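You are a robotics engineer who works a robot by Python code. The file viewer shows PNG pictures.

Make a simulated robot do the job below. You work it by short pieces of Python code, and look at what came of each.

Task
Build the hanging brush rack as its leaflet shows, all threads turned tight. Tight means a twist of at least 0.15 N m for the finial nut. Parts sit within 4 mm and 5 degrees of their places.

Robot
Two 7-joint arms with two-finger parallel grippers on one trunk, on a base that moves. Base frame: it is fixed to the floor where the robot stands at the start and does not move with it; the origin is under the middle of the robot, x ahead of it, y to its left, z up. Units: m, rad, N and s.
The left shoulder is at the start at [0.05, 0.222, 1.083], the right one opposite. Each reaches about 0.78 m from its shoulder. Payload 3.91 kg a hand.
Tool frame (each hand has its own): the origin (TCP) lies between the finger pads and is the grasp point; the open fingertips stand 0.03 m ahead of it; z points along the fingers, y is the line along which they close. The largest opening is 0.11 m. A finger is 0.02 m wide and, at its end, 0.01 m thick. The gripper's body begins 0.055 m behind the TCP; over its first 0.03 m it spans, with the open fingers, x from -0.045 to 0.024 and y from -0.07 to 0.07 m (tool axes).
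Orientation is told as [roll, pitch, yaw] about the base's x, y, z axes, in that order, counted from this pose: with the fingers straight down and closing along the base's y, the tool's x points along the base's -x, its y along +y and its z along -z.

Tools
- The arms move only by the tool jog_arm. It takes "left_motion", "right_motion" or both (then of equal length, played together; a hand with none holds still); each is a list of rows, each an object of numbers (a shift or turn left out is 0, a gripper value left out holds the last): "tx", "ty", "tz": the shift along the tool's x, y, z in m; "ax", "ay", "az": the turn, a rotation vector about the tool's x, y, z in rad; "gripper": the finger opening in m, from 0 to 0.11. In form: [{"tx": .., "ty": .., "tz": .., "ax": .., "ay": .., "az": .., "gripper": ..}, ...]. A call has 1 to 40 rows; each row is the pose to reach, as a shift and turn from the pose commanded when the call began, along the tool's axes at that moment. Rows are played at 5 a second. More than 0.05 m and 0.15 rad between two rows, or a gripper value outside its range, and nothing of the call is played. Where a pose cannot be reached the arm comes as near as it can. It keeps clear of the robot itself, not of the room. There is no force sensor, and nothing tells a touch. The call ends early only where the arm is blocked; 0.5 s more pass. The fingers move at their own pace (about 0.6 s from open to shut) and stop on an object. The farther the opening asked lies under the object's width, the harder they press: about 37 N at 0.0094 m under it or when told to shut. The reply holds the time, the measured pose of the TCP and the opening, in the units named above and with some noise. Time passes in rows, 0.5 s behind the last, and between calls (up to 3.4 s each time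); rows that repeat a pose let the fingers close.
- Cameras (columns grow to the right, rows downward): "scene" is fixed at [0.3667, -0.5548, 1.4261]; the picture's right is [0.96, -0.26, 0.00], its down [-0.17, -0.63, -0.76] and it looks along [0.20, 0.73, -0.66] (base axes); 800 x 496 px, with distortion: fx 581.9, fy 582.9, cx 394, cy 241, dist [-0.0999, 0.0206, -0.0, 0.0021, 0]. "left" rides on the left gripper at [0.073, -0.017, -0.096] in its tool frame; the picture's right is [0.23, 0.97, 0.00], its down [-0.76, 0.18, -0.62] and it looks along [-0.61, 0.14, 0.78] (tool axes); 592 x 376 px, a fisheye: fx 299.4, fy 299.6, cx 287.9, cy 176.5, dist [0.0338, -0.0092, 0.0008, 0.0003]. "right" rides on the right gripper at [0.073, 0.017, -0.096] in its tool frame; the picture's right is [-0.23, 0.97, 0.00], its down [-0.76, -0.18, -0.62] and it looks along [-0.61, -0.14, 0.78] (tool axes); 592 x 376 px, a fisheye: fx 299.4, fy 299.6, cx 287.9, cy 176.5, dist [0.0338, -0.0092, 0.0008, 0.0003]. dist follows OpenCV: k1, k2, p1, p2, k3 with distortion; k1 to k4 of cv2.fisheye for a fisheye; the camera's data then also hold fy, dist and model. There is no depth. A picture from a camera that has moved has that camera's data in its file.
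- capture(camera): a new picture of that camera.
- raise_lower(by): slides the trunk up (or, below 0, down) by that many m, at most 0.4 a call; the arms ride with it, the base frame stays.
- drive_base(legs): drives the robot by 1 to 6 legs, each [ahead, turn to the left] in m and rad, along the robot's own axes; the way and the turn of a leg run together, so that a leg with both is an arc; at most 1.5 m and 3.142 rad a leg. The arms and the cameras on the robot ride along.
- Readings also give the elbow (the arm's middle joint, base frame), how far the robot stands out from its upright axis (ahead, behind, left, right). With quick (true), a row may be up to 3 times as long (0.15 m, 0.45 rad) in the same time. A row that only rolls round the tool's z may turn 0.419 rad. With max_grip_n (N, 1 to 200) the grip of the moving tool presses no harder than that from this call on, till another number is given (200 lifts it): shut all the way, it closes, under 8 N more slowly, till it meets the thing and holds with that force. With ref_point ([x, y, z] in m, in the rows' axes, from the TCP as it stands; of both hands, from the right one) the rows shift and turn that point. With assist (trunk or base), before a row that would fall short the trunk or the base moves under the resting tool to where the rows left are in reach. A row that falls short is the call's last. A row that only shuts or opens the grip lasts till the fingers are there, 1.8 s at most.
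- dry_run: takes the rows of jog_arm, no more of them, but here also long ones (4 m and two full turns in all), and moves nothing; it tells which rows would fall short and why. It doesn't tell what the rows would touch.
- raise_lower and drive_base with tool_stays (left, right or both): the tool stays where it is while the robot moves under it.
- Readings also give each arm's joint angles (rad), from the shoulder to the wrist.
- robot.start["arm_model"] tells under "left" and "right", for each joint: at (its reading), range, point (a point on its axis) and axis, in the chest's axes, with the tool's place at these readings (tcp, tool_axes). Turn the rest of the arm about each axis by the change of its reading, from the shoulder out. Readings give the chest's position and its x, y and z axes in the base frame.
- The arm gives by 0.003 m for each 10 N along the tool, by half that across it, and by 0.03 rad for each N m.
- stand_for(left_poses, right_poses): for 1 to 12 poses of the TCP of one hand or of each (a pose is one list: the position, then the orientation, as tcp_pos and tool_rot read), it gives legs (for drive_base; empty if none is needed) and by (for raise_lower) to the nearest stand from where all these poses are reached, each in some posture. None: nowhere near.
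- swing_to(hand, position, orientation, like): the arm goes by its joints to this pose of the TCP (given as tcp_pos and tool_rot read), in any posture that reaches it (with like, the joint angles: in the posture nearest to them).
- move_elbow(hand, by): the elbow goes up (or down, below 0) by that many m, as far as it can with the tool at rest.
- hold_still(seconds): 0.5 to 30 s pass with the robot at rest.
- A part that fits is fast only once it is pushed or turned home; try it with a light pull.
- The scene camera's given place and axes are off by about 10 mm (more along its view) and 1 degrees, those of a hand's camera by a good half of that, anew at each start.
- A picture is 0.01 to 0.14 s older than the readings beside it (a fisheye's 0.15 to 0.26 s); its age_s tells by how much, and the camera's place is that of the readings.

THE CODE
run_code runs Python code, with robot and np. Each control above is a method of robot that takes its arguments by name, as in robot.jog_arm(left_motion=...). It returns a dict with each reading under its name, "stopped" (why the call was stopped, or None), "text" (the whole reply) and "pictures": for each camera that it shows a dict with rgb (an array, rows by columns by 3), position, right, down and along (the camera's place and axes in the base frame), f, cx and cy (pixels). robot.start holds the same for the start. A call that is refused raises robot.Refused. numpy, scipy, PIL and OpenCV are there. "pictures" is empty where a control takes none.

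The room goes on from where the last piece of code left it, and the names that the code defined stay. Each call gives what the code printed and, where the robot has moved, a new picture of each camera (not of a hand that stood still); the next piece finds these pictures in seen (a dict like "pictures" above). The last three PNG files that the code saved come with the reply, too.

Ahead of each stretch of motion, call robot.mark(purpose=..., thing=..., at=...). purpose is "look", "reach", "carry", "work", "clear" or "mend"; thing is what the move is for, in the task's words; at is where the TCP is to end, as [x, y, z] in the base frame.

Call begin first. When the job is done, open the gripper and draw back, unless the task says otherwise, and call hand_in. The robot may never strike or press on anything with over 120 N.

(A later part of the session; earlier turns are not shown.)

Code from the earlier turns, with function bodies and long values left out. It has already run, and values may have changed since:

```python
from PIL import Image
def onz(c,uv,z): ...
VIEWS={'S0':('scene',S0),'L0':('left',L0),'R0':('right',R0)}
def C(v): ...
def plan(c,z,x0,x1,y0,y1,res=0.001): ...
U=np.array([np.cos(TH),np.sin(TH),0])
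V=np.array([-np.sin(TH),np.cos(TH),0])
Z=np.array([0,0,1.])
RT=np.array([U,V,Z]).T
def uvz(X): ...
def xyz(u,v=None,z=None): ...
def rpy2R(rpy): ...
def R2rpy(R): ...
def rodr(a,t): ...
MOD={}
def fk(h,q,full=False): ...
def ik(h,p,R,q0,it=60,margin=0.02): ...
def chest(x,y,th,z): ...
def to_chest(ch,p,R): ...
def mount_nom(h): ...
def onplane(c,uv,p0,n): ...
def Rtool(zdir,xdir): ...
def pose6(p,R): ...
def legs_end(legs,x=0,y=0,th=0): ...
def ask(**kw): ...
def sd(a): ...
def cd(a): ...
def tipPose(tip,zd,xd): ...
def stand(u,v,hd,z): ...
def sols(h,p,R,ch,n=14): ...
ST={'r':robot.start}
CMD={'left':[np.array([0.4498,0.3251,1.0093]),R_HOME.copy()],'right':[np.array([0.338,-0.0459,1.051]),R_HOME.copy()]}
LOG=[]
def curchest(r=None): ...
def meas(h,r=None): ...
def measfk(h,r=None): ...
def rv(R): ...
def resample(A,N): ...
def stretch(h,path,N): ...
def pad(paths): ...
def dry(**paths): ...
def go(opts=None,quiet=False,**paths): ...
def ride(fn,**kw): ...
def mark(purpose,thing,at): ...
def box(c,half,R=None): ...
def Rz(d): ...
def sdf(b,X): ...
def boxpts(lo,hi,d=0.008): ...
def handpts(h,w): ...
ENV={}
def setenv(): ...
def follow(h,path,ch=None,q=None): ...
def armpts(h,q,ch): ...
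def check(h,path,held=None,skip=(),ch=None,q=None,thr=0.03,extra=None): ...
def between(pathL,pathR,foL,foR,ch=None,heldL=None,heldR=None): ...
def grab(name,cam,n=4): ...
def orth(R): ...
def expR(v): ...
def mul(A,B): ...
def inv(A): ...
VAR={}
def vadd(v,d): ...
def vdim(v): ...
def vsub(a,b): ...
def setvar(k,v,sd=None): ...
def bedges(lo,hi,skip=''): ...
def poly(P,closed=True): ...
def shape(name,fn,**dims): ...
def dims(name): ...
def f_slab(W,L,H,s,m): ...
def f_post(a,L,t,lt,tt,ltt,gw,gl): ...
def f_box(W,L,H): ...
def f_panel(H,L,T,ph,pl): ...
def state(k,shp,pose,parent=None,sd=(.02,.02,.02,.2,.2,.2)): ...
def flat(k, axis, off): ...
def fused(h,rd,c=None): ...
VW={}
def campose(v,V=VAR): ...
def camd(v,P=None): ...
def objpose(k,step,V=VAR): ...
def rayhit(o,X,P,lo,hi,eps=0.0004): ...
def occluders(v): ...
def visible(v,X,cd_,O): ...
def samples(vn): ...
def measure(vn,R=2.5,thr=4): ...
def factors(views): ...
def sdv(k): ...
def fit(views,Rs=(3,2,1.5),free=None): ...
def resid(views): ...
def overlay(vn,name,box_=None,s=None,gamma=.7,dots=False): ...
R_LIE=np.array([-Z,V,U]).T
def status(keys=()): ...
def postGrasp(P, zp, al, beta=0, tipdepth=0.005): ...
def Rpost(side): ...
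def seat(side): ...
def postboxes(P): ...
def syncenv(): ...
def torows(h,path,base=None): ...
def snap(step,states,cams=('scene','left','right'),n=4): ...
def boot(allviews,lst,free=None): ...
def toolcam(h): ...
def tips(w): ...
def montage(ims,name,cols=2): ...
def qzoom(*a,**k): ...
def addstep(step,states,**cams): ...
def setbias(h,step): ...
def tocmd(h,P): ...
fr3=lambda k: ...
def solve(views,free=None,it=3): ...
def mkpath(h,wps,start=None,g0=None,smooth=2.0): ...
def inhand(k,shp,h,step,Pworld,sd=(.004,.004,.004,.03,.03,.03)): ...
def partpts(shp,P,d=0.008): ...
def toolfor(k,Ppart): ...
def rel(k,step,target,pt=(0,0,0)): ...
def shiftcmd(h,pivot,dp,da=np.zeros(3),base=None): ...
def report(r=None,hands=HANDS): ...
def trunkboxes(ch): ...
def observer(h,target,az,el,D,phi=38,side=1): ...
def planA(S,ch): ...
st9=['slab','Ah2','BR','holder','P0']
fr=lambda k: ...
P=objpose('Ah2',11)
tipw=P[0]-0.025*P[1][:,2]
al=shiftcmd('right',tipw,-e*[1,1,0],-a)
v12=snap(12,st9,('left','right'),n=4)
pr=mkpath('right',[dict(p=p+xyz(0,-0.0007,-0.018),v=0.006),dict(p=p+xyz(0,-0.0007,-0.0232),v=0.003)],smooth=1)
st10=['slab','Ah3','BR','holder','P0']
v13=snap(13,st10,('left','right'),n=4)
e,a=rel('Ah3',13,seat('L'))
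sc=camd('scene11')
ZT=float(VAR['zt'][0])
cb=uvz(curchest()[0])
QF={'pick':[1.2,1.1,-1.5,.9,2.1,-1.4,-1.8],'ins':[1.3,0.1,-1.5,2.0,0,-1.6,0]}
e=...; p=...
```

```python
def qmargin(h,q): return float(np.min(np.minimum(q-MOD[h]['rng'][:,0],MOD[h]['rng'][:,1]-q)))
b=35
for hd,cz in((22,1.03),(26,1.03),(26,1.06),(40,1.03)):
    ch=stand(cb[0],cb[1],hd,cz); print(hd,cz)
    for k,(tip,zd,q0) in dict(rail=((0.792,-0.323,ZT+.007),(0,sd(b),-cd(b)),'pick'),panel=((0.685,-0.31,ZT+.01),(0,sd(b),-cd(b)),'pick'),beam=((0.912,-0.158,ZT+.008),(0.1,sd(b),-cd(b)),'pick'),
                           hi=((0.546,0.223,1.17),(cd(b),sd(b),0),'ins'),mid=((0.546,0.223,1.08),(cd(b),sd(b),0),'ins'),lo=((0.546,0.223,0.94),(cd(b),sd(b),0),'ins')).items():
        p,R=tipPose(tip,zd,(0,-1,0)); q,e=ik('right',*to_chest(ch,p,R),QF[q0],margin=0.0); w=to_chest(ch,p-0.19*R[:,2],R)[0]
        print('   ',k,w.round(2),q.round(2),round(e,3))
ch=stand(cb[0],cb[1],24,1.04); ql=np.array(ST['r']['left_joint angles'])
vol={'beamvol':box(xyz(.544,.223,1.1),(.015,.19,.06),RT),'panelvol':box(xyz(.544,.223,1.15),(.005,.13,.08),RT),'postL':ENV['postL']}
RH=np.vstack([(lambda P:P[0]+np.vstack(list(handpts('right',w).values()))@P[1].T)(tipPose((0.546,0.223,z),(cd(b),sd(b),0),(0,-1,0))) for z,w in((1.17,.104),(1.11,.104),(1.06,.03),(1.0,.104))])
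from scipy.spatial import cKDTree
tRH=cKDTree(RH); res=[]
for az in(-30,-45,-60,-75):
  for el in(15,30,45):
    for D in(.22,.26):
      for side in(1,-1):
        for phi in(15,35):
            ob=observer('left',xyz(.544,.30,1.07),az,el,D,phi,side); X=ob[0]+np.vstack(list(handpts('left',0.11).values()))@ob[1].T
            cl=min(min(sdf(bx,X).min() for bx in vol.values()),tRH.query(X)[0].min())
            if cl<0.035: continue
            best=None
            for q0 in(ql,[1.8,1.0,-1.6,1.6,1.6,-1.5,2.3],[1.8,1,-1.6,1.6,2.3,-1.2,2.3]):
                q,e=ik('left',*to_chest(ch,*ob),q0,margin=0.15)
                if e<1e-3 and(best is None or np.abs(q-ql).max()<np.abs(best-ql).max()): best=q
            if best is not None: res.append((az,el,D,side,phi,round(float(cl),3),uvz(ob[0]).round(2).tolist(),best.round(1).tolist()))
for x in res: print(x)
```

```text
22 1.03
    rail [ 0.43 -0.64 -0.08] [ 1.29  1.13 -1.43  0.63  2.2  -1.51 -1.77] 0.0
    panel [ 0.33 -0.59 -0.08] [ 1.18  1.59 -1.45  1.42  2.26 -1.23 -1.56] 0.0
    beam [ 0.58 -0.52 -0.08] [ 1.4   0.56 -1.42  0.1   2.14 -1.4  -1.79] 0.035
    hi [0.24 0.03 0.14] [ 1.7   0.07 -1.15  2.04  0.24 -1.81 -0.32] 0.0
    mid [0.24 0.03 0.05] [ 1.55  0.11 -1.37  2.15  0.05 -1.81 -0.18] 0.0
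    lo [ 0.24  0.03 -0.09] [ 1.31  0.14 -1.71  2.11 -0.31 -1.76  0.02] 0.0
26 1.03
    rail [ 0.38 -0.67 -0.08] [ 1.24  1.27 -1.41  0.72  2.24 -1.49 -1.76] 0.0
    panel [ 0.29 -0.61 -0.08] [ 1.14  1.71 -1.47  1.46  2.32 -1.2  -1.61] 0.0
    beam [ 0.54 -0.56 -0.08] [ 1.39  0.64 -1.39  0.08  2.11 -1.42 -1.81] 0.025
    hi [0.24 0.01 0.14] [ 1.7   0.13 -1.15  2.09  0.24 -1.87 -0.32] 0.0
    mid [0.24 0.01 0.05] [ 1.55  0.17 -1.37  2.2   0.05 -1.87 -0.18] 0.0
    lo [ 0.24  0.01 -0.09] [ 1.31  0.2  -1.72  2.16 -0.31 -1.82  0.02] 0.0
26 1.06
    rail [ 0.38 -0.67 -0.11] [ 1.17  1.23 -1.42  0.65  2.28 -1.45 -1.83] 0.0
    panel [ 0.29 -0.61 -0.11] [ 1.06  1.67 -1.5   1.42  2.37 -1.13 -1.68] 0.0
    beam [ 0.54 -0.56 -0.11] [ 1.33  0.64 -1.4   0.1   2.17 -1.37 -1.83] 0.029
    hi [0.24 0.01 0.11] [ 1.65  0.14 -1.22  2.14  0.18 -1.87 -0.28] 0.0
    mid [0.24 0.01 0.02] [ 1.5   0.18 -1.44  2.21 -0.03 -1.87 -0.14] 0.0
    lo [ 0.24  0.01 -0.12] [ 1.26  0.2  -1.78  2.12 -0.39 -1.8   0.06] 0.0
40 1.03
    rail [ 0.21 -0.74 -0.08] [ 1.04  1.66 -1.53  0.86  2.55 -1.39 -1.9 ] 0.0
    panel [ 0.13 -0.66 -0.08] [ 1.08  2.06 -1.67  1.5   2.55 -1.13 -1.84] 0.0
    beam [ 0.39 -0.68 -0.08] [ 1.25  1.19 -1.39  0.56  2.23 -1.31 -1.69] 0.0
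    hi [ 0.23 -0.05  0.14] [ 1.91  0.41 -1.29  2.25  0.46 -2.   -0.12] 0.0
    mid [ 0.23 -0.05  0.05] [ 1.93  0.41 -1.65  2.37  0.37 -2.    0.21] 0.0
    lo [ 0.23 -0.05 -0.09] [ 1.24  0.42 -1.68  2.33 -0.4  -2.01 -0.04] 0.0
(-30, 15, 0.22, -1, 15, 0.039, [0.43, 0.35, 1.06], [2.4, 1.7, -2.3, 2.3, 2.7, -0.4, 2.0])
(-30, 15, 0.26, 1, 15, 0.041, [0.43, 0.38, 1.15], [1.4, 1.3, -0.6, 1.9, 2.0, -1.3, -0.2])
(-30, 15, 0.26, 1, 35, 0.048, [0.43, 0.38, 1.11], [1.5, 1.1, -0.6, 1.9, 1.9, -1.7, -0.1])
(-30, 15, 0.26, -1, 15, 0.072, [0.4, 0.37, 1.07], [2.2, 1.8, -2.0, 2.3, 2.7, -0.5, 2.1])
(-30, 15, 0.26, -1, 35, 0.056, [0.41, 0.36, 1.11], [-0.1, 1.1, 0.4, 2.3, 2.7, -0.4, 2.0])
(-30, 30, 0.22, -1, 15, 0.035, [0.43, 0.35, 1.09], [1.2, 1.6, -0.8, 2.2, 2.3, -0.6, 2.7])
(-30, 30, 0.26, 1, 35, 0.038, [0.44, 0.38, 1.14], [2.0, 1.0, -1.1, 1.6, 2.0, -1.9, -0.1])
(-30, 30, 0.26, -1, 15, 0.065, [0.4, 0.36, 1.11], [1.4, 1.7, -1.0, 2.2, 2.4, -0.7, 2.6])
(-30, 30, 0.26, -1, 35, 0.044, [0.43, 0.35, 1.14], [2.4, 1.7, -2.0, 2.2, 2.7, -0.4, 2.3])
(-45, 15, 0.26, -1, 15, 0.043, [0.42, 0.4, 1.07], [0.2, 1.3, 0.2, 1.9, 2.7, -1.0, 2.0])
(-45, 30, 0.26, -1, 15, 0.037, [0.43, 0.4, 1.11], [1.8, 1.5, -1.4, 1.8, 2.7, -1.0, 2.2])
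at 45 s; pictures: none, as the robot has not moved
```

```python
p,R=CMD['right']; p1=p+xyz(0,-0.0005,0.004)
pr=mkpath('right',[dict(p=p1,v=0.004)],smooth=1); pr+=[(p1,R,0.06)]
n0=len(pr)
pr+=mkpath('right',[dict(p=p1-0.045*R[:,2],v=0.022),dict(p=xyz(0.52,0.2,1.165)),dict(p=xyz(0.5,0.03,1.17),R=expR(Z*-0.25)@R),dict(p=xyz(0.55,-0.13,1.14),R=expR(Z*-0.7)@R)],start=(p1,R),g0=0.06)
pL,RL=CMD['left']
pl=[(pL,RL,0.11)]*(n0+4)+mkpath('left',[dict(p=pL+xyz(-0.03,0.0,0.22),n=10)])
fr=check('right',pr[n0+1:],thr=.05); fl=check('left',pl,thr=.05); between(pl[n0+1:],pr[n0+1:],fl[n0+1:],fr)
print(np.array([q for q,e in fr])[::3].round(2))
d_=dry(left=pl,right=pr)
```

```text
right 15 rows; near: {'finger-postL': (17.4, 0), 'finger-postLtop': (24.5, 0), 'finger-postRtop': (42.3, 7)}
   ik err max 0.0000 q end [ 1.82  1.43 -1.53  2.49 -1.66  0.95  0.47] elbow [ 0.353 -0.502  1.219]
left 20 rows; near: {'body-postL': (47.9, 0)}
   ik err max 0.0000 q end [ 1.13  1.63 -0.88  2.13  1.74 -1.52 -0.07] elbow [0.118 0.506 1.216]
between arms min 0.059 at row 0
[[ 1.58 -0.16 -1.59  1.21 -1.53  0.72 -0.05]
 [ 1.71  0.11 -1.54  1.59 -1.53  0.78  0.12]
 [ 1.81  0.46 -1.5   2.01 -1.56  0.83  0.34]
 [ 1.86  0.88 -1.49  2.35 -1.6   0.89  0.5 ]
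 [ 1.84  1.3  -1.52  2.49 -1.65  0.94  0.49]]
dry 20 rows: every row is in reach
at 45 s; pictures: scene
```

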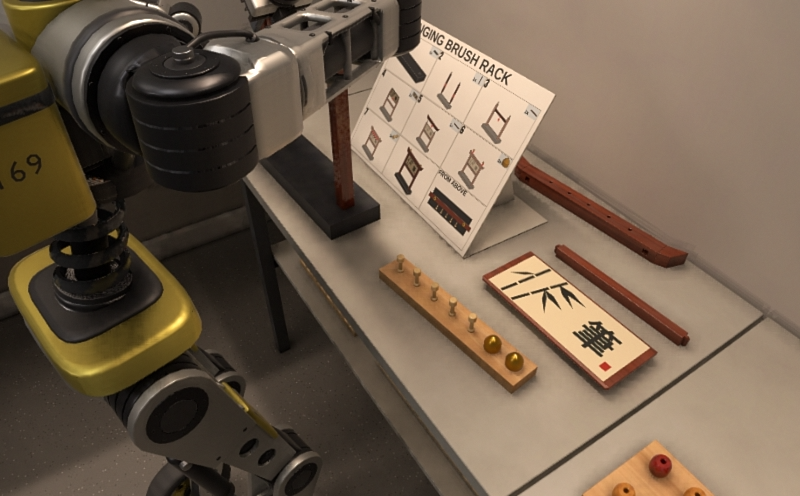

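```python
pr=pr[:n0]+mkpath('right',[dict(p=p1-0.045*R[:,2],v=0.022),dict(p=xyz(0.56,0.22,1.17)),dict(p=xyz(0.63,0.07,1.19),R=expR(Z*-0.35)@R),dict(p=xyz(0.68,-0.06,1.19),R=expR(Z*-0.7)@R)],start=(p1,R),g0=0.06)
fr=check('right',pr[n0+1:],thr=.05); between(pl[n0+1:],pr[n0+1:],fl[n0+1:],fr)
print(np.array([q for q,e in fr])[::3].round(2))
def lieGrasp(c,yaw,al,h,beta=0):
    R=Rz(yaw)@expR(-V*np.radians(beta))@Rtool((0,sd(al),-cd(al)),(0,-1,0)); return np.r_[np.array(c)[:2],ZT+h]-0.03*R[:,2],R
GR=lieGrasp(xyz(0.7925,-0.322,0),1.2,35,0.008); preR=(GR[0]-0.06*GR[1][:,2]+0.015*Z,GR[1])
ch1=stand(cb[0],cb[1],22.2,1.04); ch0=curchest()
pc,Rc=to_chest(ch1,*preR); qpre,e=ik('right',pc,Rc,[1.3,1.2,-1.45,.7,2.2,-1.5,-1.8]); print(qpre,e)
SW=(ch0[0]+ch0[1]@pc,ch0[1]@Rc); print(uvz(SW[0]))
def jpath(h,q0,q1,ch,g,n=25):
    out=[]
    for s in np.linspace(0,1,n):
        p,R=fk(h,np.array(q0)+(np.array(q1)-q0)*s); out.append((ch[0]+ch[1]@p,ch[1]@R,g))
    return out
jp=jpath('right',fr[-1][0],qpre,ch0,0.06); _=check('right',jp,q=fr[-1][0],thr=.12)
print(np.array([uvz(p) for p,_,_ in jp])[::3].round(2))
```

```text
right 14 rows; near: {'finger-postL': (17.4, 0), 'finger-postLtop': (24.5, 0)}
   ik err max 0.0000 q end [ 1.84  0.95 -1.52  1.93 -1.6   0.97  0.36] elbow [ 0.464 -0.421  1.255]
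between arms min 0.058 at row 0
[[ 1.58 -0.17 -1.59  1.2  -1.53  0.72 -0.05]
 [ 1.69  0.08 -1.5   1.47 -1.46  0.82 -0.  ]
 [ 1.77  0.39 -1.47  1.7  -1.46  0.88  0.12]
 [ 1.81  0.69 -1.49  1.85 -1.52  0.92  0.25]
 [ 1.84  0.93 -1.51  1.92 -1.59  0.97  0.35]]
[ 1.4598  1.0784 -1.4505  0.3869  2.1121 -1.7228 -1.8643] 2.5513409933021506e-06
[ 0.7047 -0.4988  1.0205]
right 25 rows; near: {'finger-wall': (-9.5, 14), 'body-wall': (51.4, 15), 'cam-wall': (110.4, 11)}
   ik err max 0.0000 q end [ 1.56  1.08 -1.79  0.39  2.36 -1.68 -1.89] elbow [ 0.445 -0.446  1.198]
[[ 0.68 -0.06  1.19]
 [ 0.71 -0.05  1.24]
 [ 0.79 -0.09  1.3 ]
 [ 0.88 -0.22  1.32]
 [ 0.92 -0.37  1.27]
 [ 0.9  -0.5   1.17]
 [ 0.83 -0.55  1.07]
 [ 0.76 -0.54  1.01]
 [ 0.7  -0.5   1.02]]
at 45 s; pictures: none, as the robot has not moved
```

```python
pr=pr[:n0]+mkpath('right',[dict(p=p1-0.045*R[:,2],v=0.022),dict(p=xyz(0.545,0.22,1.17)),dict(p=xyz(0.575,0.08,1.185),R=expR(Z*-0.2)@R),dict(p=xyz(0.595,-0.02,1.18),R=expR(Z*-0.4)@R)],start=(p1,R),g0=0.06)
fr=check('right',pr[n0+1:],thr=.05); between(pl[n0+1:],pr[n0+1:],fl[n0+1:],fr)
SW=(xyz(0.59,-0.43,1.07),ch0[1]@Rc)
qsw,e=ik('right',*to_chest(ch0,*SW),[1.5,1.6,-1.45,1.3,2.1,-1.6,-1.8]); print(qsw,e)
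jp=jpath('right',fr[-1][0],qsw,ch0,0.06); _=check('right',jp,q=fr[-1][0],thr=.15)
print(np.array([uvz(p) for p,_,_ in jp])[::3].round(2))
a_,b_=jp[0][0],jp[-1][0]; print('max off line',max(np.linalg.norm(np.cross(p-a_,b_-a_))/np.linalg.norm(b_-a_) for p,_,_ in jp))
print('after turn',uvz(ch1[0]+ch1[1]@to_chest(ch0,*SW)[0]))
```

```text
right 13 rows; near: {'finger-postL': (17.3, 0), 'finger-postLtop': (24.5, 0)}
   ik err max 0.0000 q end [ 1.8   0.96 -1.45  2.12 -1.48  0.94  0.23] elbow [ 0.464 -0.422  1.248]
between arms min 0.057 at row 0
[ 1.5056  1.6892 -1.4427  1.5254  2.1734 -1.5073 -1.3673] 4.443007474028646e-07
right 25 rows; near: {'finger-postR': (111.2, 0), 'finger-postRtop': (90.2, 0), 'finger-wall': (113.1, 15)}
   ik err max 0.0000 q end [ 2.31  1.71 -2.13  1.53  2.06 -1.6  -1.31] elbow [ 0.285 -0.52   1.178]
[[ 0.59 -0.02  1.18]
 [ 0.6  -0.01  1.23]
 [ 0.65 -0.05  1.29]
 [ 0.73 -0.13  1.32]
 [ 0.79 -0.25  1.29]
 [ 0.8  -0.36  1.21]
 [ 0.75 -0.43  1.12]
 [ 0.67 -0.45  1.07]
 [ 0.59 -0.43  1.07]]
max off line 0.2588980332438804
after turn [ 0.667  -0.3303  0.9063]
at 45 s; pictures: none, as the robot has not moved
```

```python
mark('clear','post',pr[-1][0])
r=go(left=pl,right=pr)
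def swing(h,P,like):
    r=robot.swing_to(hand=h,position=[float(a) for a in P[0]],orientation=[float(a) for a in R2rpy(P[1])],like=[float(a) for a in like])
    ST['r']=r; LOG.append({k:v for k,v in r.items() if k!='pictures'}); CMD[h]=[P[0].copy(),P[1].copy()]; report(r,(h,)); return r
if not r['stopped']:
    mark('reach','rail',GR[0])
    try: r=swing('right',SW,qsw)
    except robot.Refused as e: print('refused',e)
```

```text
t 50.0 stopped None base [0.1524, 0.0471, 0.536] chest [0.1511, 0.0408, 1.2065]
left uvz [0.4328 0.4094 1.0899] meas-cmd mm [ 0.9 -0.5 -0.1] mrad [ 1.5 -1.4 -2.6] | fk-cmd [-1.6 -2.1 -0.4] [ 1.4  0.9 -2.6] w 0.1102
   q [1.091, 1.632, -0.859, 2.143, 1.737, -1.508, -0.063] elbow [0.117 0.509 1.219]
right uvz [ 0.5941 -0.0221  1.1778] meas-cmd mm [-0.9 -2.1 -2.2] mrad [ 2.6  0.6 -0.6] | fk-cmd [-2.  -2.5 -2.3] [ 2.9  1.8 -0.8] w 0.0597
   q [1.785, 0.979, -1.456, 2.133, -1.485, 0.927, 0.227] elbow [ 0.463 -0.426  1.249]
   chest lean (x up, y up) mrad 0.1 0.0
t 55.1 stopped None base [0.1525, 0.0471, 0.536] chest [0.1519, 0.0413, 1.2091]
right uvz [ 0.5914 -0.4289  1.07  ] meas-cmd mm [1.4 1.1 0. ] mrad [ 0.8 -3.9 -0.1] | fk-cmd [ 0.4 -0.7  0.2] [ 1.5 -4.1 -0.8] w 0.0597
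   q [1.58, 1.693, -1.525, 1.524, 2.168, -1.499, -1.379] elbow [ 0.279 -0.519  1.212]
   chest lean (x up, y up) mrad 0.0 0.0
at 55 s; pictures: scene, right, left
```

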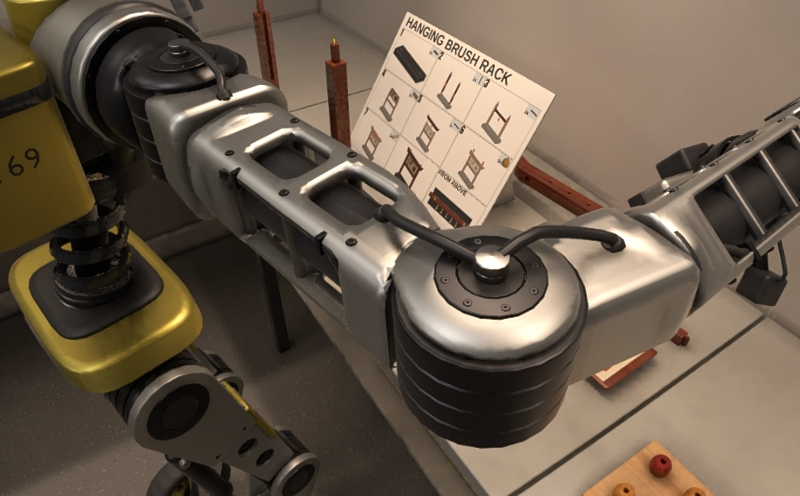

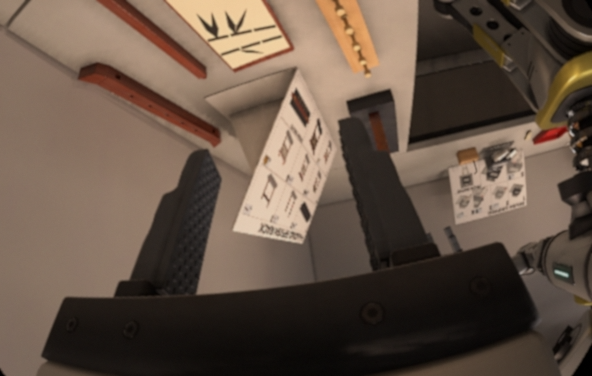

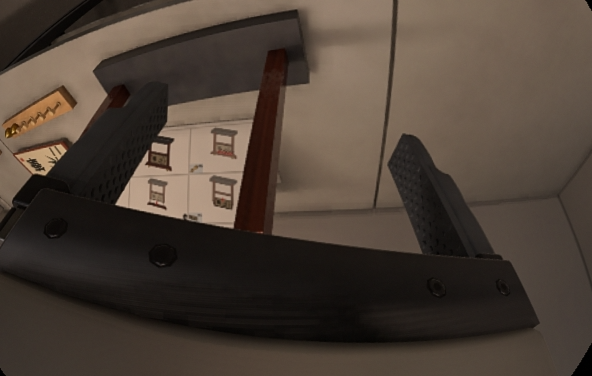

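```python
def f_rail(T,L,H,tw,tl,th):
    B=[((-T/2,-L/2,-H/2),(T/2,L/2,H/2)),((-tw/2,L/2,-th/2),(tw/2,L/2+tl,th/2)),((-tw/2,-L/2-tl,-th/2),(tw/2,-L/2,th/2))]
    return B,bedges(*B[0])+bedges(*B[1],skip='-y')+bedges(*B[2],skip='+y')
shape('rail',f_rail,T=(.016,.002),L=(.245,.002),H=(.019,.003),tw=(.0064,.001),tl=(.0065,.001),th=(.019,.003))
def f_beam(T,L,H,yb,zb,yt,zt,m):
    B=[((-T/2,-L/2,-H/2),(T/2,L/2,H/2))]; E=[]; s=0.2696/2
    for sg in(1,-1): B.append(((-T/2,min(sg*L/2,sg*yb),zb),(T/2,max(sg*L/2,sg*yb),H/2)))
    pr=[(-L/2,-H/2),(L/2,-H/2),(yb,zb),(yt,zt),(L/2,H/2),(-L/2,H/2),(-yt,zt),(-yb,zb)]
    for x in(-T/2,T/2): E+=poly([(x,y,z) for y,z in pr])
    for y,z in[pr[i] for i in(2,3,6,7)]: E.append((np.array([-T/2,y,z]),np.array([T/2,y,z])))
    for y in(-s,s):
        for z in(-H/2,H/2): E+=poly([(-m/2,y-m/2,z),(m/2,y-m/2,z),(m/2,y+m/2,z),(-m/2,y+m/2,z)])
    return B,E
shape('beam',f_beam,T=(.024,.003),L=(.311,.005),H=(.0285,.003),yb=(.1766,.004),zb=(-.0063,.004),yt=(.189,.004),zt=(.0276,.004),m=(.0106,.001))
state('RL0','rail',(xyz(0.7925,-0.322,ZT+.008),Rz(1.3)@R_LIE)); flat('RL0',0,lambda d:d['T']/2)
state('BM0','beam',(xyz(0.9138,-0.1546,ZT+.012),Rz(2.9)@R_LIE)); flat('BM0',0,lambda d:d['T']/2)
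stA=['slab','AL','BR','holder','P0','RL0','BM0']
v14=snap(14,stA,('left','right'))
for vn in('scene0','scene11'): VW[vn]['states']=VW[vn]['states']+['RL0','BM0']
mark('reach','rail',GR[0])
r=ride(robot.drive_base,legs=[[0.0,float(np.radians(12.3))]])
r=ride(robot.raise_lower,by=-0.17)
```

```text
t 56.6 stopped None base [0.1519, 0.0453, 0.75] chest [0.1519, 0.0415, 1.2091]
left uvz [0.3367 0.4568 1.0886] meas-cmd mm [ 0.3 -1.6 -1.3] mrad [ 3.  -0.2 -1.6] | fk-cmd [ 0.4 -2.7 -0.9] [ 1.3 -0.3 -2.6] w 0.1102
   q [1.101, 1.632, -0.88, 2.147, 1.73, -1.497, -0.061] elbow [0.008 0.488 1.221]
right uvz [ 0.6691 -0.3289  1.0712] meas-cmd mm [1.1 0.3 1.2] mrad [ 0.7 -2.8 -1.8] | fk-cmd [ 0.5 -0.3  0.6] [ 2.5 -3.5 -1.4] w 0.0597
   q [1.58, 1.693, -1.524, 1.525, 2.168, -1.499, -1.377] elbow [ 0.383 -0.481  1.208]
   chest lean (x up, y up) mrad 0.0 -0.1
t 59.3 stopped None base [0.1519, 0.0453, 0.75] chest [0.1505, 0.0424, 1.0396]
left uvz [0.3353 0.4553 0.9197] meas-cmd mm [ 0.1 -4.5 -0.8] mrad [ 2.9 -0.3 -2. ] | fk-cmd [ 0.2 -2.5 -0.5] [ 1.7 -0.5 -2.2] w 0.1102
   q [1.117, 1.632, -0.894, 2.147, 1.73, -1.499, -0.061] elbow [0.007 0.487 1.052]
right uvz [ 0.6686 -0.3279  0.9008] meas-cmd mm [ 1.5 -0.2  0.3] mrad [ 0.6 -3.7 -2.7] | fk-cmd [0.7 0.2 1.2] [ 1.9 -5.6 -0.5] w 0.0597
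   q [1.564, 1.693, -1.508, 1.527, 2.169, -1.497, -1.377] elbow [ 0.386 -0.483  1.04 ]
   chest lean (x up, y up) mrad 0.0 0.0
at 59 s; pictures: scene, right, left
```

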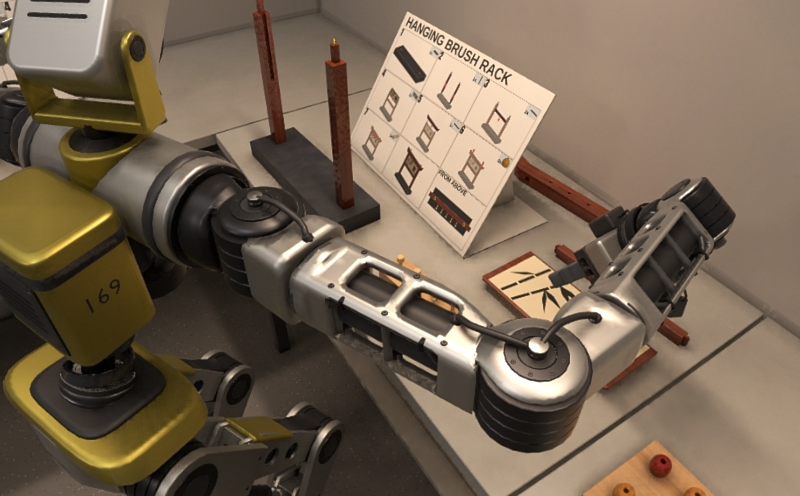

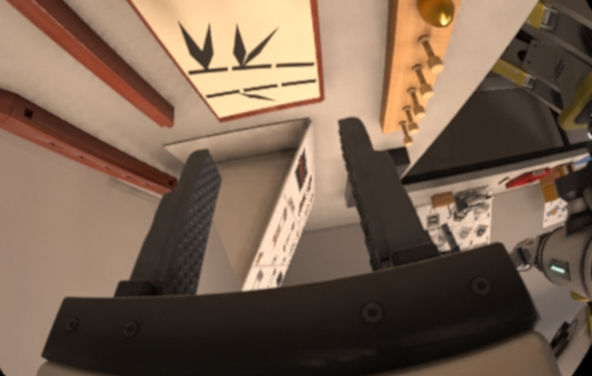

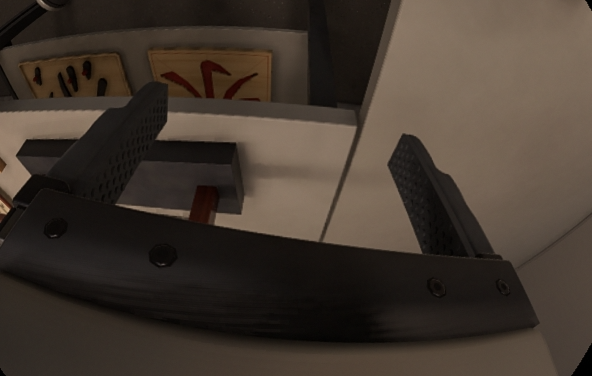

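```python
v15=snap(15,stA,n=6); VW['scene15']['masks']=[[(0,0),(170,0),(170,130),(250,180),(310,210),(480,310),(480,496),(0,496)]]
VW['right14']['only']=['RL0','BM0','P0','holder','slab']; VW['right15']['only']=['RL0','BM0','P0','holder']
vs=v14+v15+['scene0','scene11']
fr=lambda k:k in('RL0','BM0','AL','BR','P0','d_rail','d_beam','d_panel') or k.endswith(('_14','_15'))
fit(vs,(4,3,2,1.5),free=fr); resid(v14+v15)
def show(keys):
    for k in keys:
        P=VAR[k]
        if k in('AL','BR'): S_=seat(k[1]); print(k,'off mm',(uvz(P[0]-S_[0])*1e3).round(1),'tilt mrad',(uvz(rv(P[1]@S_[1].T))*1e3).round(1),sdv(k))
        else: print(k,uvz(P[0]),'yaw %.2f'%np.degrees(np.arctan2(-uvz(P[1][:,1])[0],uvz(P[1][:,1])[1])),sdv(k))
def showd(ns):
    for n in ns: print(n,{k:round(float(v)*1e3,2) for k,v in dims(n).items()},sdv('d_'+n))
show(['AL','BR','RL0','BM0','P0']); showd(['rail','beam','panel']); setbias('right',15)
overlay('right15','a.png',(0,0,340,210),s=4); montage([overlay('scene11',None,(540,230,700,355),s=5),overlay('scene11',None,(505,145,700,275),s=5)],'b.png')
```

```text
('left14', 'slab') 418 med 0.10; ('left14', 'AL') 348 med 0.16; ('left14', 'BR') 17 med 0.17; ('left14', 'holder') 157 med 0.06; ('left14', 'P0') 3 med 0.36; ('right14', 'slab') 50 med 1.05; ('right14', 'holder') 112 med 0.11; ('right14', 'P0') 48 med 0.18; ('right14', 'RL0') 223 med 0.19; ('right14', 'BM0') 273 med 0.36; ('scene15', 'slab') 149 med 0.09; ('scene15', 'AL') 353 med 0.14; ('scene15', 'BR') 312 med 0.16; ('scene15', 'P0') 63 med 0.06; ('scene15', 'RL0') 15 med 0.06; ('scene15', 'BM0') 178 med 0.09; ('left15', 'slab') 226 med 0.16; ('left15', 'AL') 67 med 0.12; ('left15', 'holder') 4 med 0.09; ('right15', 'holder') 299 med 0.17; ('right15', 'P0') 139 med 0.26; ('right15', 'RL0') 402 med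 0.10; ('right15', 'BM0') 317 med 0.09; 
AL off mm [0.1 0.  0.5] tilt mrad [0.5 0.4 1.9] [0.19 0.16 0.2  1.42 1.   5.96]
BR off mm [ 0.  -0.2  0.6] tilt mrad [ 3.6 -1.1 -8.1] [0.16 0.38 0.43 3.24 0.96 9.27]
RL0 [ 0.7925 -0.3237  0.7692] yaw 1.10 [0.14 0.17 0.12 0.4  0.4  1.03]
BM0 [ 0.9129 -0.1557  0.7726] yaw 2.90 [0.16 0.2  0.11 0.39 0.4  0.74]
P0 [ 0.6852 -0.3093  0.7797] yaw -1.25 [0.27 0.28 0.4  2.27 3.9  2.19]
rail {'T': 18.19, 'L': 244.28, 'H': 15.88, 'tw': 5.43, 'tl': 5.83, 'th': 15.91} [0.15 0.31 0.15 0.62 0.22 0.86]
beam {'T': 24.93, 'L': 309.57, 'H': 29.78, 'yb': 175.39, 'zb': -7.46, 'yt': 189.67, 'zt': 25.61, 'm': 9.91} [0.13 1.47 0.21 0.32 0.41 0.26 0.45 0.2 ]
panel {'H': 102.83, 'L': 258.73, 'T': 6.55, 'ph': 100.01, 'pl': 237.23} [0.32 0.44 0.36 3.   0.35]
right true-cmd mm [ 0.5 -0.8 -0. ] tool-axes mrad [ 4.7 -2.8 -0.6]
at 59 s; pictures: a.png, b.png
```

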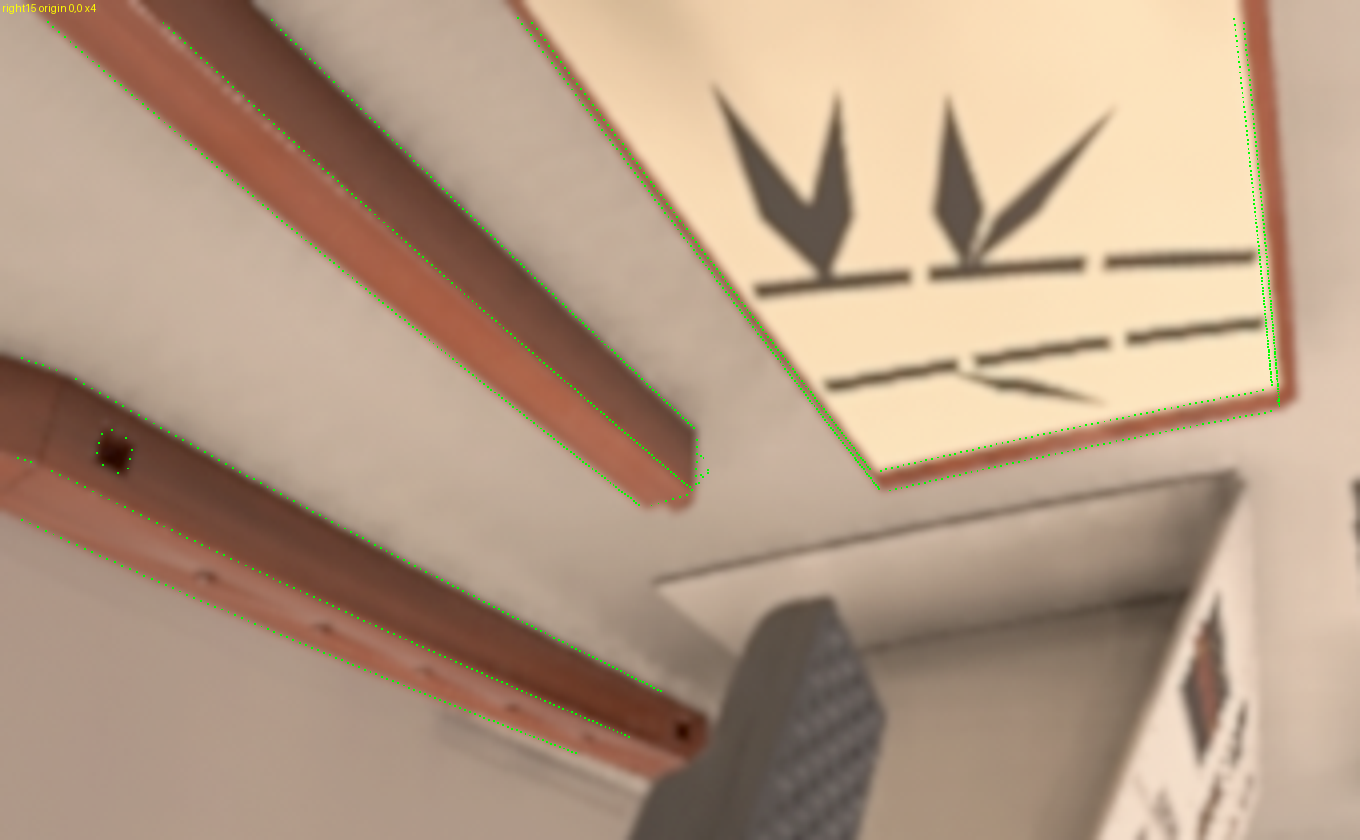

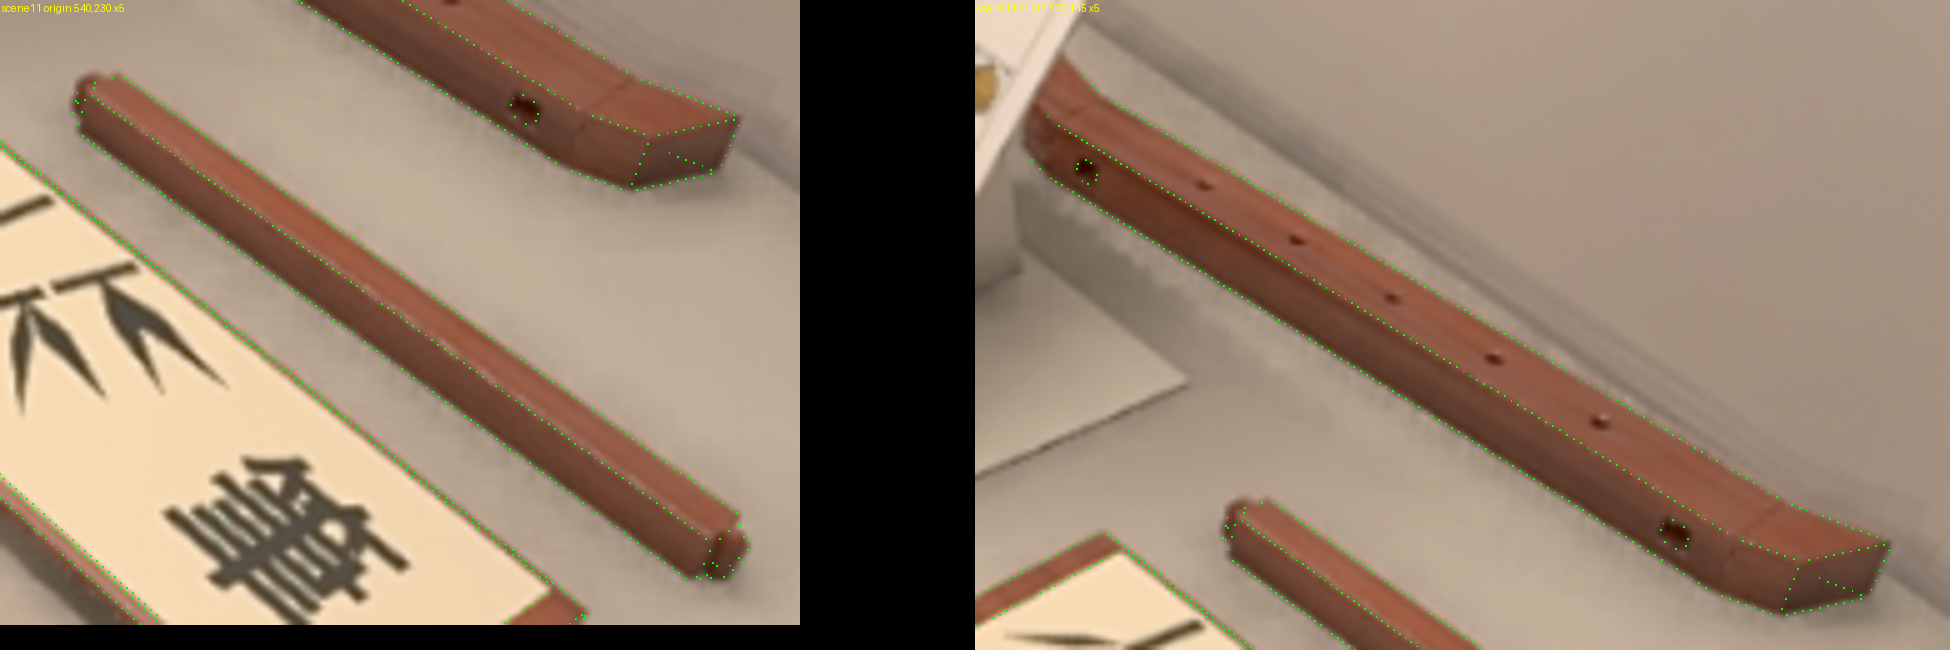

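```python
import tempfile
def qz(c,x0,y0,x1,y1,s,gamma=.6,**k):
    img=c['rgb'][int(y0):int(y1),int(x0):int(x1)]; a=(np.clip(img/255.,0,1)**gamma*255).astype(np.uint8); return Image.fromarray(a).resize((img.shape[1]*s,img.shape[0]*s),Image.LANCZOS)
Savg=dict(rgb=np.mean([VIEWS[n][1]['rgb'] for n in('S0','S1','S11')],0))
montage([qz(Savg,665,320,700,352,18),qz(Savg,545,236,580,268,18),qz(VIEWS['R15'][1],150,100,185,132,18),qz(VIEWS['R14'][1],185,52,220,84,18),qz(VIEWS['R1'][1],160,200,195,232,18),qz(VIEWS['R0'][1],370,240,405,272,18)],'a.png',cols=3)
```

```text
at 59 s; pictures: a.png
```

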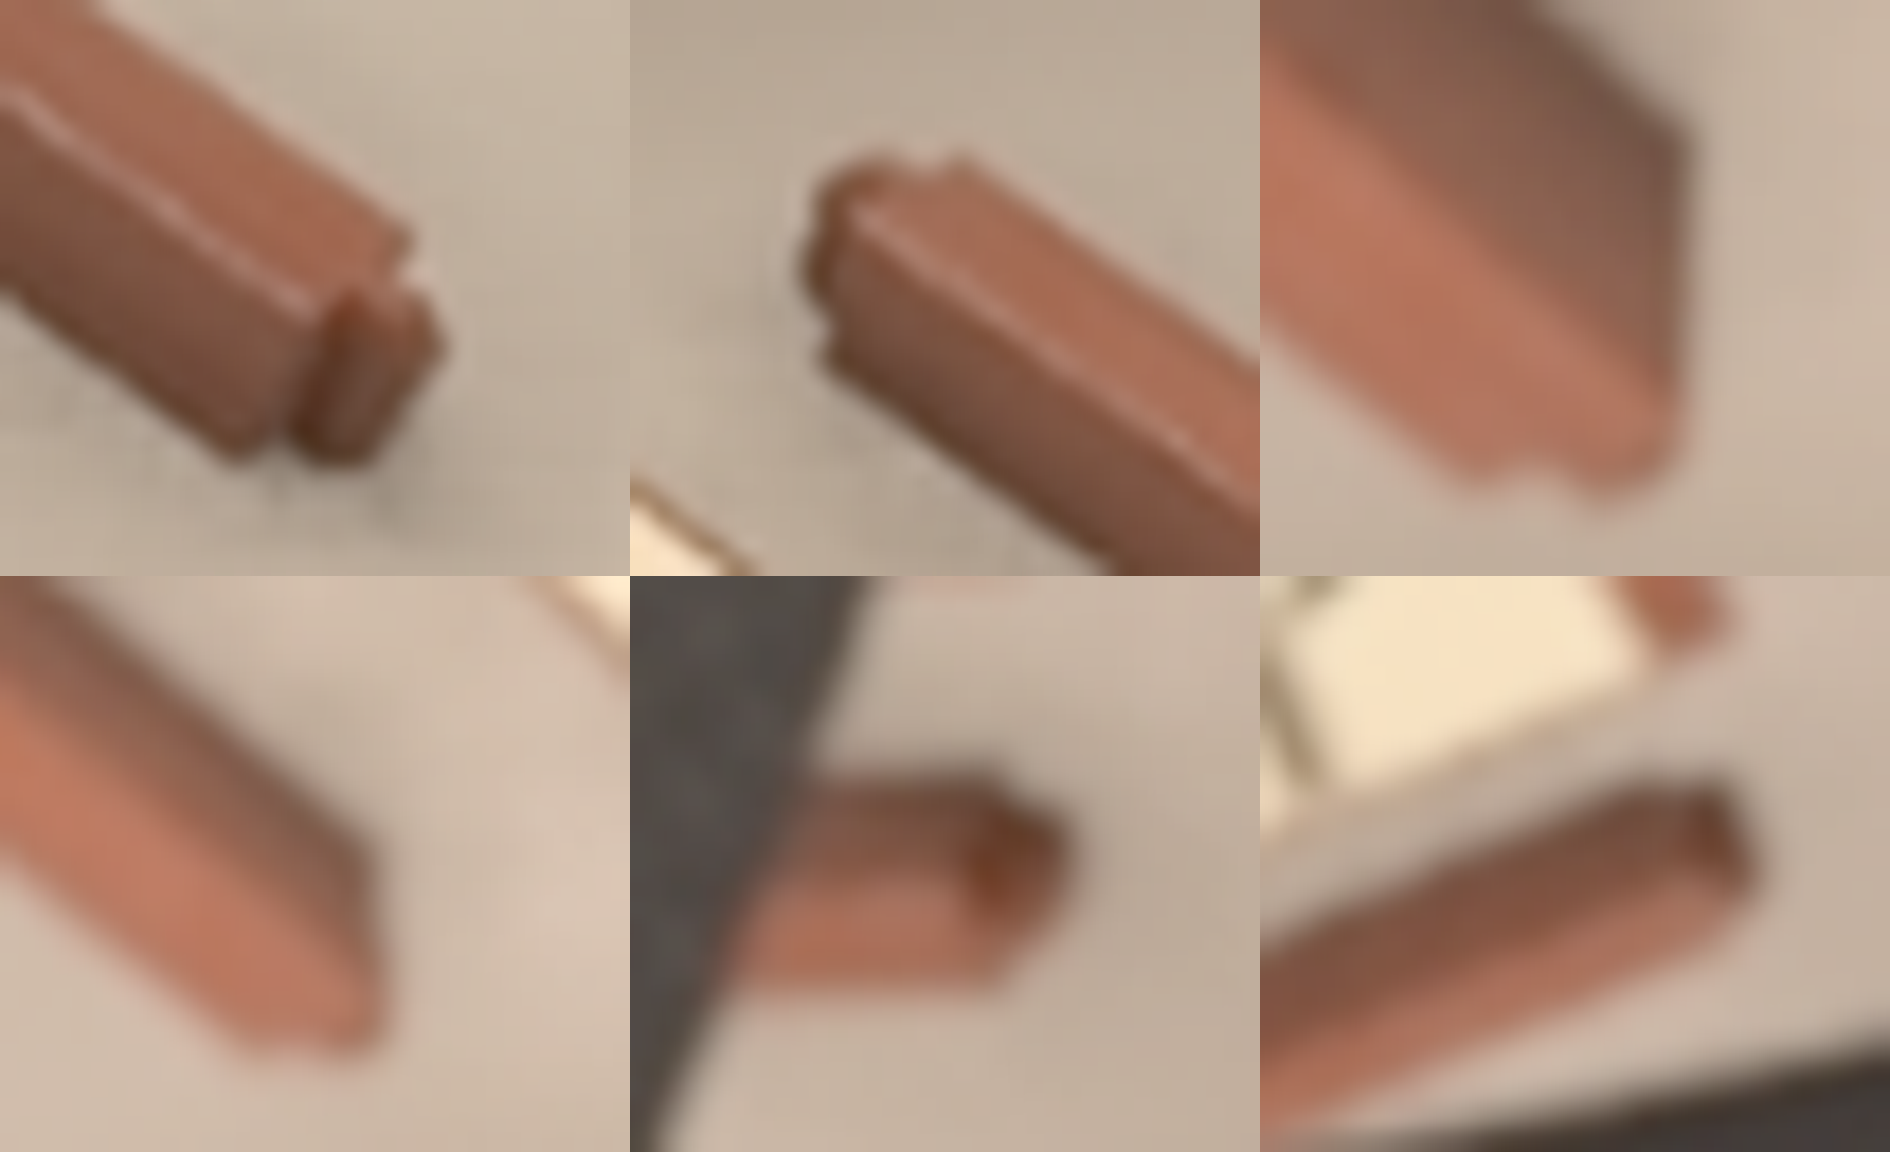

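```python
setvar('d_rail',np.array([.016,.245,.018,.0064,.0063,.018]),[.001,.002,.001,.0004,.0006,.0005])
state('RL0','rail',(xyz(0.7925,-0.3237,ZT+.009),RT@Rz(1.1))); flat('RL0',2,lambda d:d['H']/2)
setvar('d_panel',np.array([.105,.2585,.006,.1,.237]),[.003,.002,.001,.003,.003]); P_=VAR['P0']; setvar('P0',(P_[0]-0.001*U,P_[1]),(.02,.02,.02,.01,.01,.03))
fit(vs,(3,2,1.5),free=fr); show(['RL0','P0']); showd(['rail','panel'])
def rackpose(z): S_=VAR['slab']; return (S_[0]+z*Z,S_[1].copy())
dpo=dims('post'); ZG=dpo['L']-dpo['gl']; print('groove bottom',ZG)
for n,k in(('rail','RL0'),('beam','BM0')): ENV[n]['c']=VAR[k][0].copy()
GR=lieGrasp(VAR['RL0'][0]+VAR['RL0'][1][:,1]*0.065,0.93,25,0.0075); GR=(GR[0],Rz(np.degrees(np.arctan2(-uvz(VAR['RL0'][1][:,1])[0],uvz(VAR['RL0'][1][:,1])[1]))-0.93)@GR[1])
g=tocmd('right',GR); preR=(g[0]-0.05*g[1][:,2]+0.01*Z,g[1])
pr=mkpath('right',[dict(p=preR[0]+xyz(-.03,-.01,.02),R=expR(.8*rv(g[1]@CMD['right'][1].T))@CMD['right'][1],g=0.04),dict(p=preR[0],R=preR[1],v=0.025)])
f1=check('right',pr,thr=.04)
pr2=mkpath('right',[dict(p=g[0],v=.015)],start=preR,g0=.04); f2=check('right',pr2,q=f1[-1][0],thr=.04)
Rh=mul(inv(GR),VAR['RL0']); held=partpts('rail',Rh)
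for DZ in(0.10,0.15):
    ch=curchest(); ch=(ch[0]+DZ*Z,ch[1]); S_=(g[0]+DZ*Z,g[1])
    Th=mul(rackpose(dpo['L']+dpo['ltt']+.009+.002),inv(Rh)); Tb=mul(rackpose(ZG+.009),inv(Rh))
    pc=mkpath('right',[dict(p=xyz(0.66,-0.24,1.07)),dict(p=xyz(0.58,-0.05,1.175),R=Th[1]),dict(p=Th[0]+xyz(0,-.03,.035)),dict(p=Th[0],v=.012)],start=S_,g0=.016)
    f3=check('right',pc,held=held,ch=ch,q=f2[-1][0],skip=('rail',),thr=.05); print(np.array([q for q,e in f3])[::4].round(2))
    pd=mkpath('right',[dict(p=Tb[0],v=.02)],start=Th,g0=.016); f4=check('right',pd,ch=ch,q=f3[-1][0],thr=.06)
```

```text
RL0 [ 0.7925 -0.3233  0.7693] yaw 1.12 [0.12 0.17 0.12 0.4  0.4  0.79]
P0 [ 0.684  -0.3099  0.7809] yaw -1.37 [0.18 0.21 0.32 2.12 4.06 2.2 ]
rail {'T': 15.78, 'L': 244.51, 'H': 18.25, 'tw': 6.03, 'tl': 7.24, 'th': 16.96} [0.15 0.29 0.14 0.31 0.34 0.33]
panel {'H': 103.61, 'L': 258.93, 'T': 5.72, 'ph': 99.75, 'pl': 237.07} [0.38 0.42 0.33 0.32 0.38]
groove bottom 0.13970553293793272
right 7 rows; near: {}
   ik err max 0.0000 q end [ 1.51  1.19 -1.53  0.98  1.99 -1.48 -1.45] elbow [ 0.507 -0.4    1.032]
right 6 rows; near: {'finger-rail': (9.5, 5), 'finger-panel': (21.9, 5), 'finger-table': (3.1, 5)}
   ik err max 0.0000 q end [ 1.37  1.16 -1.53  0.99  2.02 -1.34 -1.45] elbow [ 0.512 -0.393  1.013]
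right 25 rows; near: {'held-leaflet': (47.5, 3), 'held-postRtop': (-0.9, 23), 'finger-postRtop': (36.8, 15), 'held-postLtop': (0.3, 24), 'held-postR': (29.6, 24), 'held-postL': (30.0, 24)}
   ik err max 0.0000 q end [ 1.88  0.05 -1.46  1.26  1.8  -1.35  0.08] elbow [ 0.546 -0.086  1.234]
[[ 1.39  1.19 -1.53  1.05  2.01 -1.35 -1.42]
 [ 1.59  1.47 -1.43  1.6   1.96 -1.53 -1.05]
 [ 1.77  1.39 -1.29  1.89  2.03 -1.65 -0.58]
 [ 1.91  1.   -1.26  1.92  2.04 -1.62 -0.1 ]
 [ 1.93  0.52 -1.36  1.7   1.91 -1.47  0.1 ]
 [ 1.93  0.11 -1.43  1.31  1.84 -1.4   0.09]
 [ 1.88  0.05 -1.46  1.26  1.8  -1.35  0.08]]
right 10 rows; near: {'finger-postLtop': (55.8, 2), 'finger-postL': (48.7, 9), 'cam-postRtop': (31.1, 6), 'cam-postR': (23.5, 9), 'arm-postRtop': (-6.1, 9), 'body-postLtop': (59.9, 6), 'body-postL': (52.9, 9), 'arm-postR': (31.8, 9)}
   ik err max 0.0000 q end [ 1.62  0.09 -1.64  1.42  1.56 -1.09  0.16] elbow [ 0.565 -0.093  1.154]
right 24 rows; near: {'held-leaflet': (47.7, 2), 'held-postRtop': (-0.9, 22), 'finger-postRtop': (36.8, 14), 'held-postLtop': (0.3, 23), 'held-postR': (29.6, 23), 'held-postL': (30.0, 23)}
   ik err max 0.0000 q end [ 1.78  0.07 -1.48  1.34  1.7  -1.29  0.12] elbow [ 0.557 -0.09   1.253]
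[[ 1.38  1.19 -1.53  1.06  2.01 -1.34 -1.42]
 [ 1.55  1.52 -1.44  1.7   1.96 -1.46 -1.02]
 [ 1.69  1.38 -1.31  2.01  1.98 -1.52 -0.49]
 [ 1.81  0.94 -1.3   2.    1.92 -1.48 -0.03]
 [ 1.83  0.43 -1.4   1.7   1.79 -1.38  0.15]
 [ 1.81  0.12 -1.46  1.39  1.73 -1.32  0.13]]
right 10 rows; near: {'finger-postLtop': (55.8, 2), 'finger-postL': (48.7, 9), 'cam-postRtop': (31.1, 6), 'cam-postR': (23.5, 9), 'body-postLtop': (59.9, 6), 'arm-postRtop': (-0.2, 9), 'body-postL': (52.9, 9), 'arm-postR': (37.7, 9)}
   ik err max 0.0000 q end [ 1.51  0.09 -1.66  1.4   1.46 -1.04  0.16] elbow [ 0.564 -0.091  1.17 ]
at 59 s; pictures: none, as the robot has not moved
```

```python
def swivel(h,q,dz):
    q=np.array(q,float); p,R,pts,axs=fk(h,q,True); z0=pts[3][2]
    for i in range(200):
        p_,R_,pts,axs=fk(h,q,True); err=z0+dz-pts[3][2]
        if abs(err)<5e-4: break
        J=np.r_[np.cross(axs,p_-pts).T,axs.T]; n=np.linalg.svd(J)[2][-1]; ge=(np.cross(axs[:3],pts[3]-pts[:3])[:,2]@n[:3])
        if abs(ge)<0.01: break
        q,_=ik(h,p,R,q+n*np.clip(err/ge,-.05,.05),margin=0)
    return q
yawR=np.degrees(np.arctan2(-uvz(VAR['RL0'][1][:,1])[0],uvz(VAR['RL0'][1][:,1])[1]))
for al,off,DZ,de in((20,.07,.13,.08),(20,.07,.13,.12),(12,.065,.13,.08),(12,.065,.15,.06),(20,.075,.16,.08)):
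    GR=lieGrasp(VAR['RL0'][0]+VAR['RL0'][1][:,1]*off,yawR,al,0.0068); g=tocmd('right',GR); Rh=mul(inv(GR),VAR['RL0'])
    q2,e=ik('right',*to_chest(curchest(),*g),f2[-1][0]); ch=curchest(); ch=(ch[0]+DZ*Z,ch[1])
    Th=mul(rackpose(dpo['L']+dpo['ltt']+.009+.002),inv(Rh)); Tb=mul(rackpose(ZG+.009),inv(Rh))
    pc=mkpath('right',[dict(p=xyz(0.66,-0.24,1.07)),dict(p=xyz(0.58,-0.05,1.175),R=Th[1]),dict(p=Th[0]+xyz(0,-.03,.035)),dict(p=Th[0],v=.012)],start=(g[0]+DZ*Z,g[1]),g0=.016)
    q3=follow('right',pc,ch,q2)[-1][0]; q3=swivel('right',q3,de); print(al,off,DZ,de,q3.round(2))
    pd=mkpath('right',[dict(p=Tb[0],v=.02)],start=Th,g0=.016); f4=check('right',pd,ch=ch,q=q3,thr=.06)
```

```text
20 0.07 0.13 0.08 [ 2.19 -0.09 -2.02  1.18  2.38 -1.08 -0.13]
right 10 rows; near: {'finger-postL': (43.4, 9), 'finger-postLtop': (50.5, 2), 'body-postLtop': (46.6, 6), 'cam-postRtop': (44.1, 6), 'body-postL': (39.6, 9), 'cam-postR': (36.7, 9), 'arm-postRtop': (34.5, 9)}
   ik err max 0.0000 q end [ 1.85 -0.07 -2.04  1.3   1.98 -0.85  0.05] elbow [ 0.537 -0.054  1.243]
20 0.07 0.13 0.12 [ 2.38 -0.22 -2.34  1.18  2.86 -0.96 -0.37]
right 10 rows; near: {'finger-postL': (43.4, 9), 'finger-postLtop': (50.5, 2), 'body-postLtop': (46.6, 6), 'cam-postRtop': (44.1, 6), 'body-postL': (39.6, 9), 'cam-postR': (36.7, 9), 'arm-postRtop': (43.1, 9)}
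   ik err max 0.0000 q end [ 1.94 -0.12 -2.17  1.3   2.16 -0.76 -0.02] elbow [ 0.523 -0.045  1.265]
12 0.065 0.13 0.08 [ 2.28 -0.25 -2.23  1.01  2.67 -1.2  -0.28]
right 10 rows; near: {'finger-postL': (48.0, 9), 'finger-postLtop': (55.1, 1), 'body-postLtop': (35.0, 9), 'body-postL': (27.9, 9), 'cam-postRtop': (54.4, 8), 'cam-postR': (47.1, 9), 'wrist-postLtop': (56.0, 9), 'arm-postRtop': (47.7, 9)}
   ik err max 0.0000 q end [ 1.87 -0.17 -2.08  1.16  2.11 -1.   -0.03] elbow [ 0.52  -0.03   1.247]
12 0.065 0.15 0.06 [ 2.12 -0.17 -1.99  1.05  2.32 -1.25 -0.12]
right 10 rows; near: {'finger-postL': (48.0, 9), 'finger-postLtop': (55.1, 1), 'body-postLtop': (35.0, 9), 'body-postL': (27.9, 9), 'cam-postRtop': (54.4, 8), 'cam-postR': (47.1, 9), 'wrist-postLtop': (56.0, 9), 'arm-postRtop': (43.7, 9)}
   ik err max 0.0000 q end [ 1.77 -0.15 -2.    1.16  1.95 -1.04  0.02] elbow [ 0.529 -0.034  1.239]
20 0.075 0.16 0.08 [ 2.12 -0.09 -2.    1.2   2.29 -1.04 -0.09]
right 10 rows; near: {'finger-postL': (38.4, 9), 'finger-postLtop': (45.5, 2), 'body-postLtop': (41.6, 6), 'cam-postRtop': (49.1, 6), 'body-postL': (34.6, 9), 'cam-postR': (41.7, 9), 'arm-postRtop': (38.5, 9)}
   ik err max 0.0000 q end [ 1.77 -0.09 -2.04  1.26  1.91 -0.83  0.06] elbow [ 0.538 -0.047  1.249]
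at 59 s; pictures: none, as the robot has not moved
```

```python
GR=lieGrasp(VAR['RL0'][0]+VAR['RL0'][1][:,1]*0.07,yawR,17,0.0066); g=tocmd('right',GR); preR=(g[0]-0.04*g[1][:,2]+0.005*Z,g[1])
pr=mkpath('right',[dict(p=preR[0]+xyz(-.03,-.012,.03),R=expR(.85*rv(g[1]@CMD['right'][1].T))@CMD['right'][1],g=0.04),dict(p=preR[0],R=preR[1],v=0.025),dict(p=g[0],v=.012)])
f1=check('right',pr,thr=.04); pr+=[pr[-1]]*2+[(g[0],g[1],0.0)]
mark('reach','rail',GR[0])
r=go(dict(max_grip_n=37),right=pr)
```

```text
right 11 rows; near: {'finger-panel': (22.8, 10), 'finger-rail': (9.5, 10), 'finger-table': (3.5, 10)}
   ik err max 0.0000 q end [ 1.41  1.14 -1.55  1.08  1.86 -1.35 -1.32] elbow [ 0.516 -0.388  1.017]
t 62.3 stopped None base [0.1519, 0.0453, 0.75] chest [0.1514, 0.0419, 1.0438]
right uvz [ 0.7934 -0.2611  0.7968] meas-cmd mm [2.6 0.2 1.4] mrad [-1.8 -3.7  2.3] | fk-cmd [ 2.  -0.1  1.2] [-2.7 -1.8  2. ] w 0.0151
   q [1.403, 1.133, -1.545, 1.068, 1.855, -1.349, -1.321] elbow [ 0.519 -0.389  1.018]
   chest lean (x up, y up) mrad 0.0 0.0
at 62 s; pictures: scene, right
```

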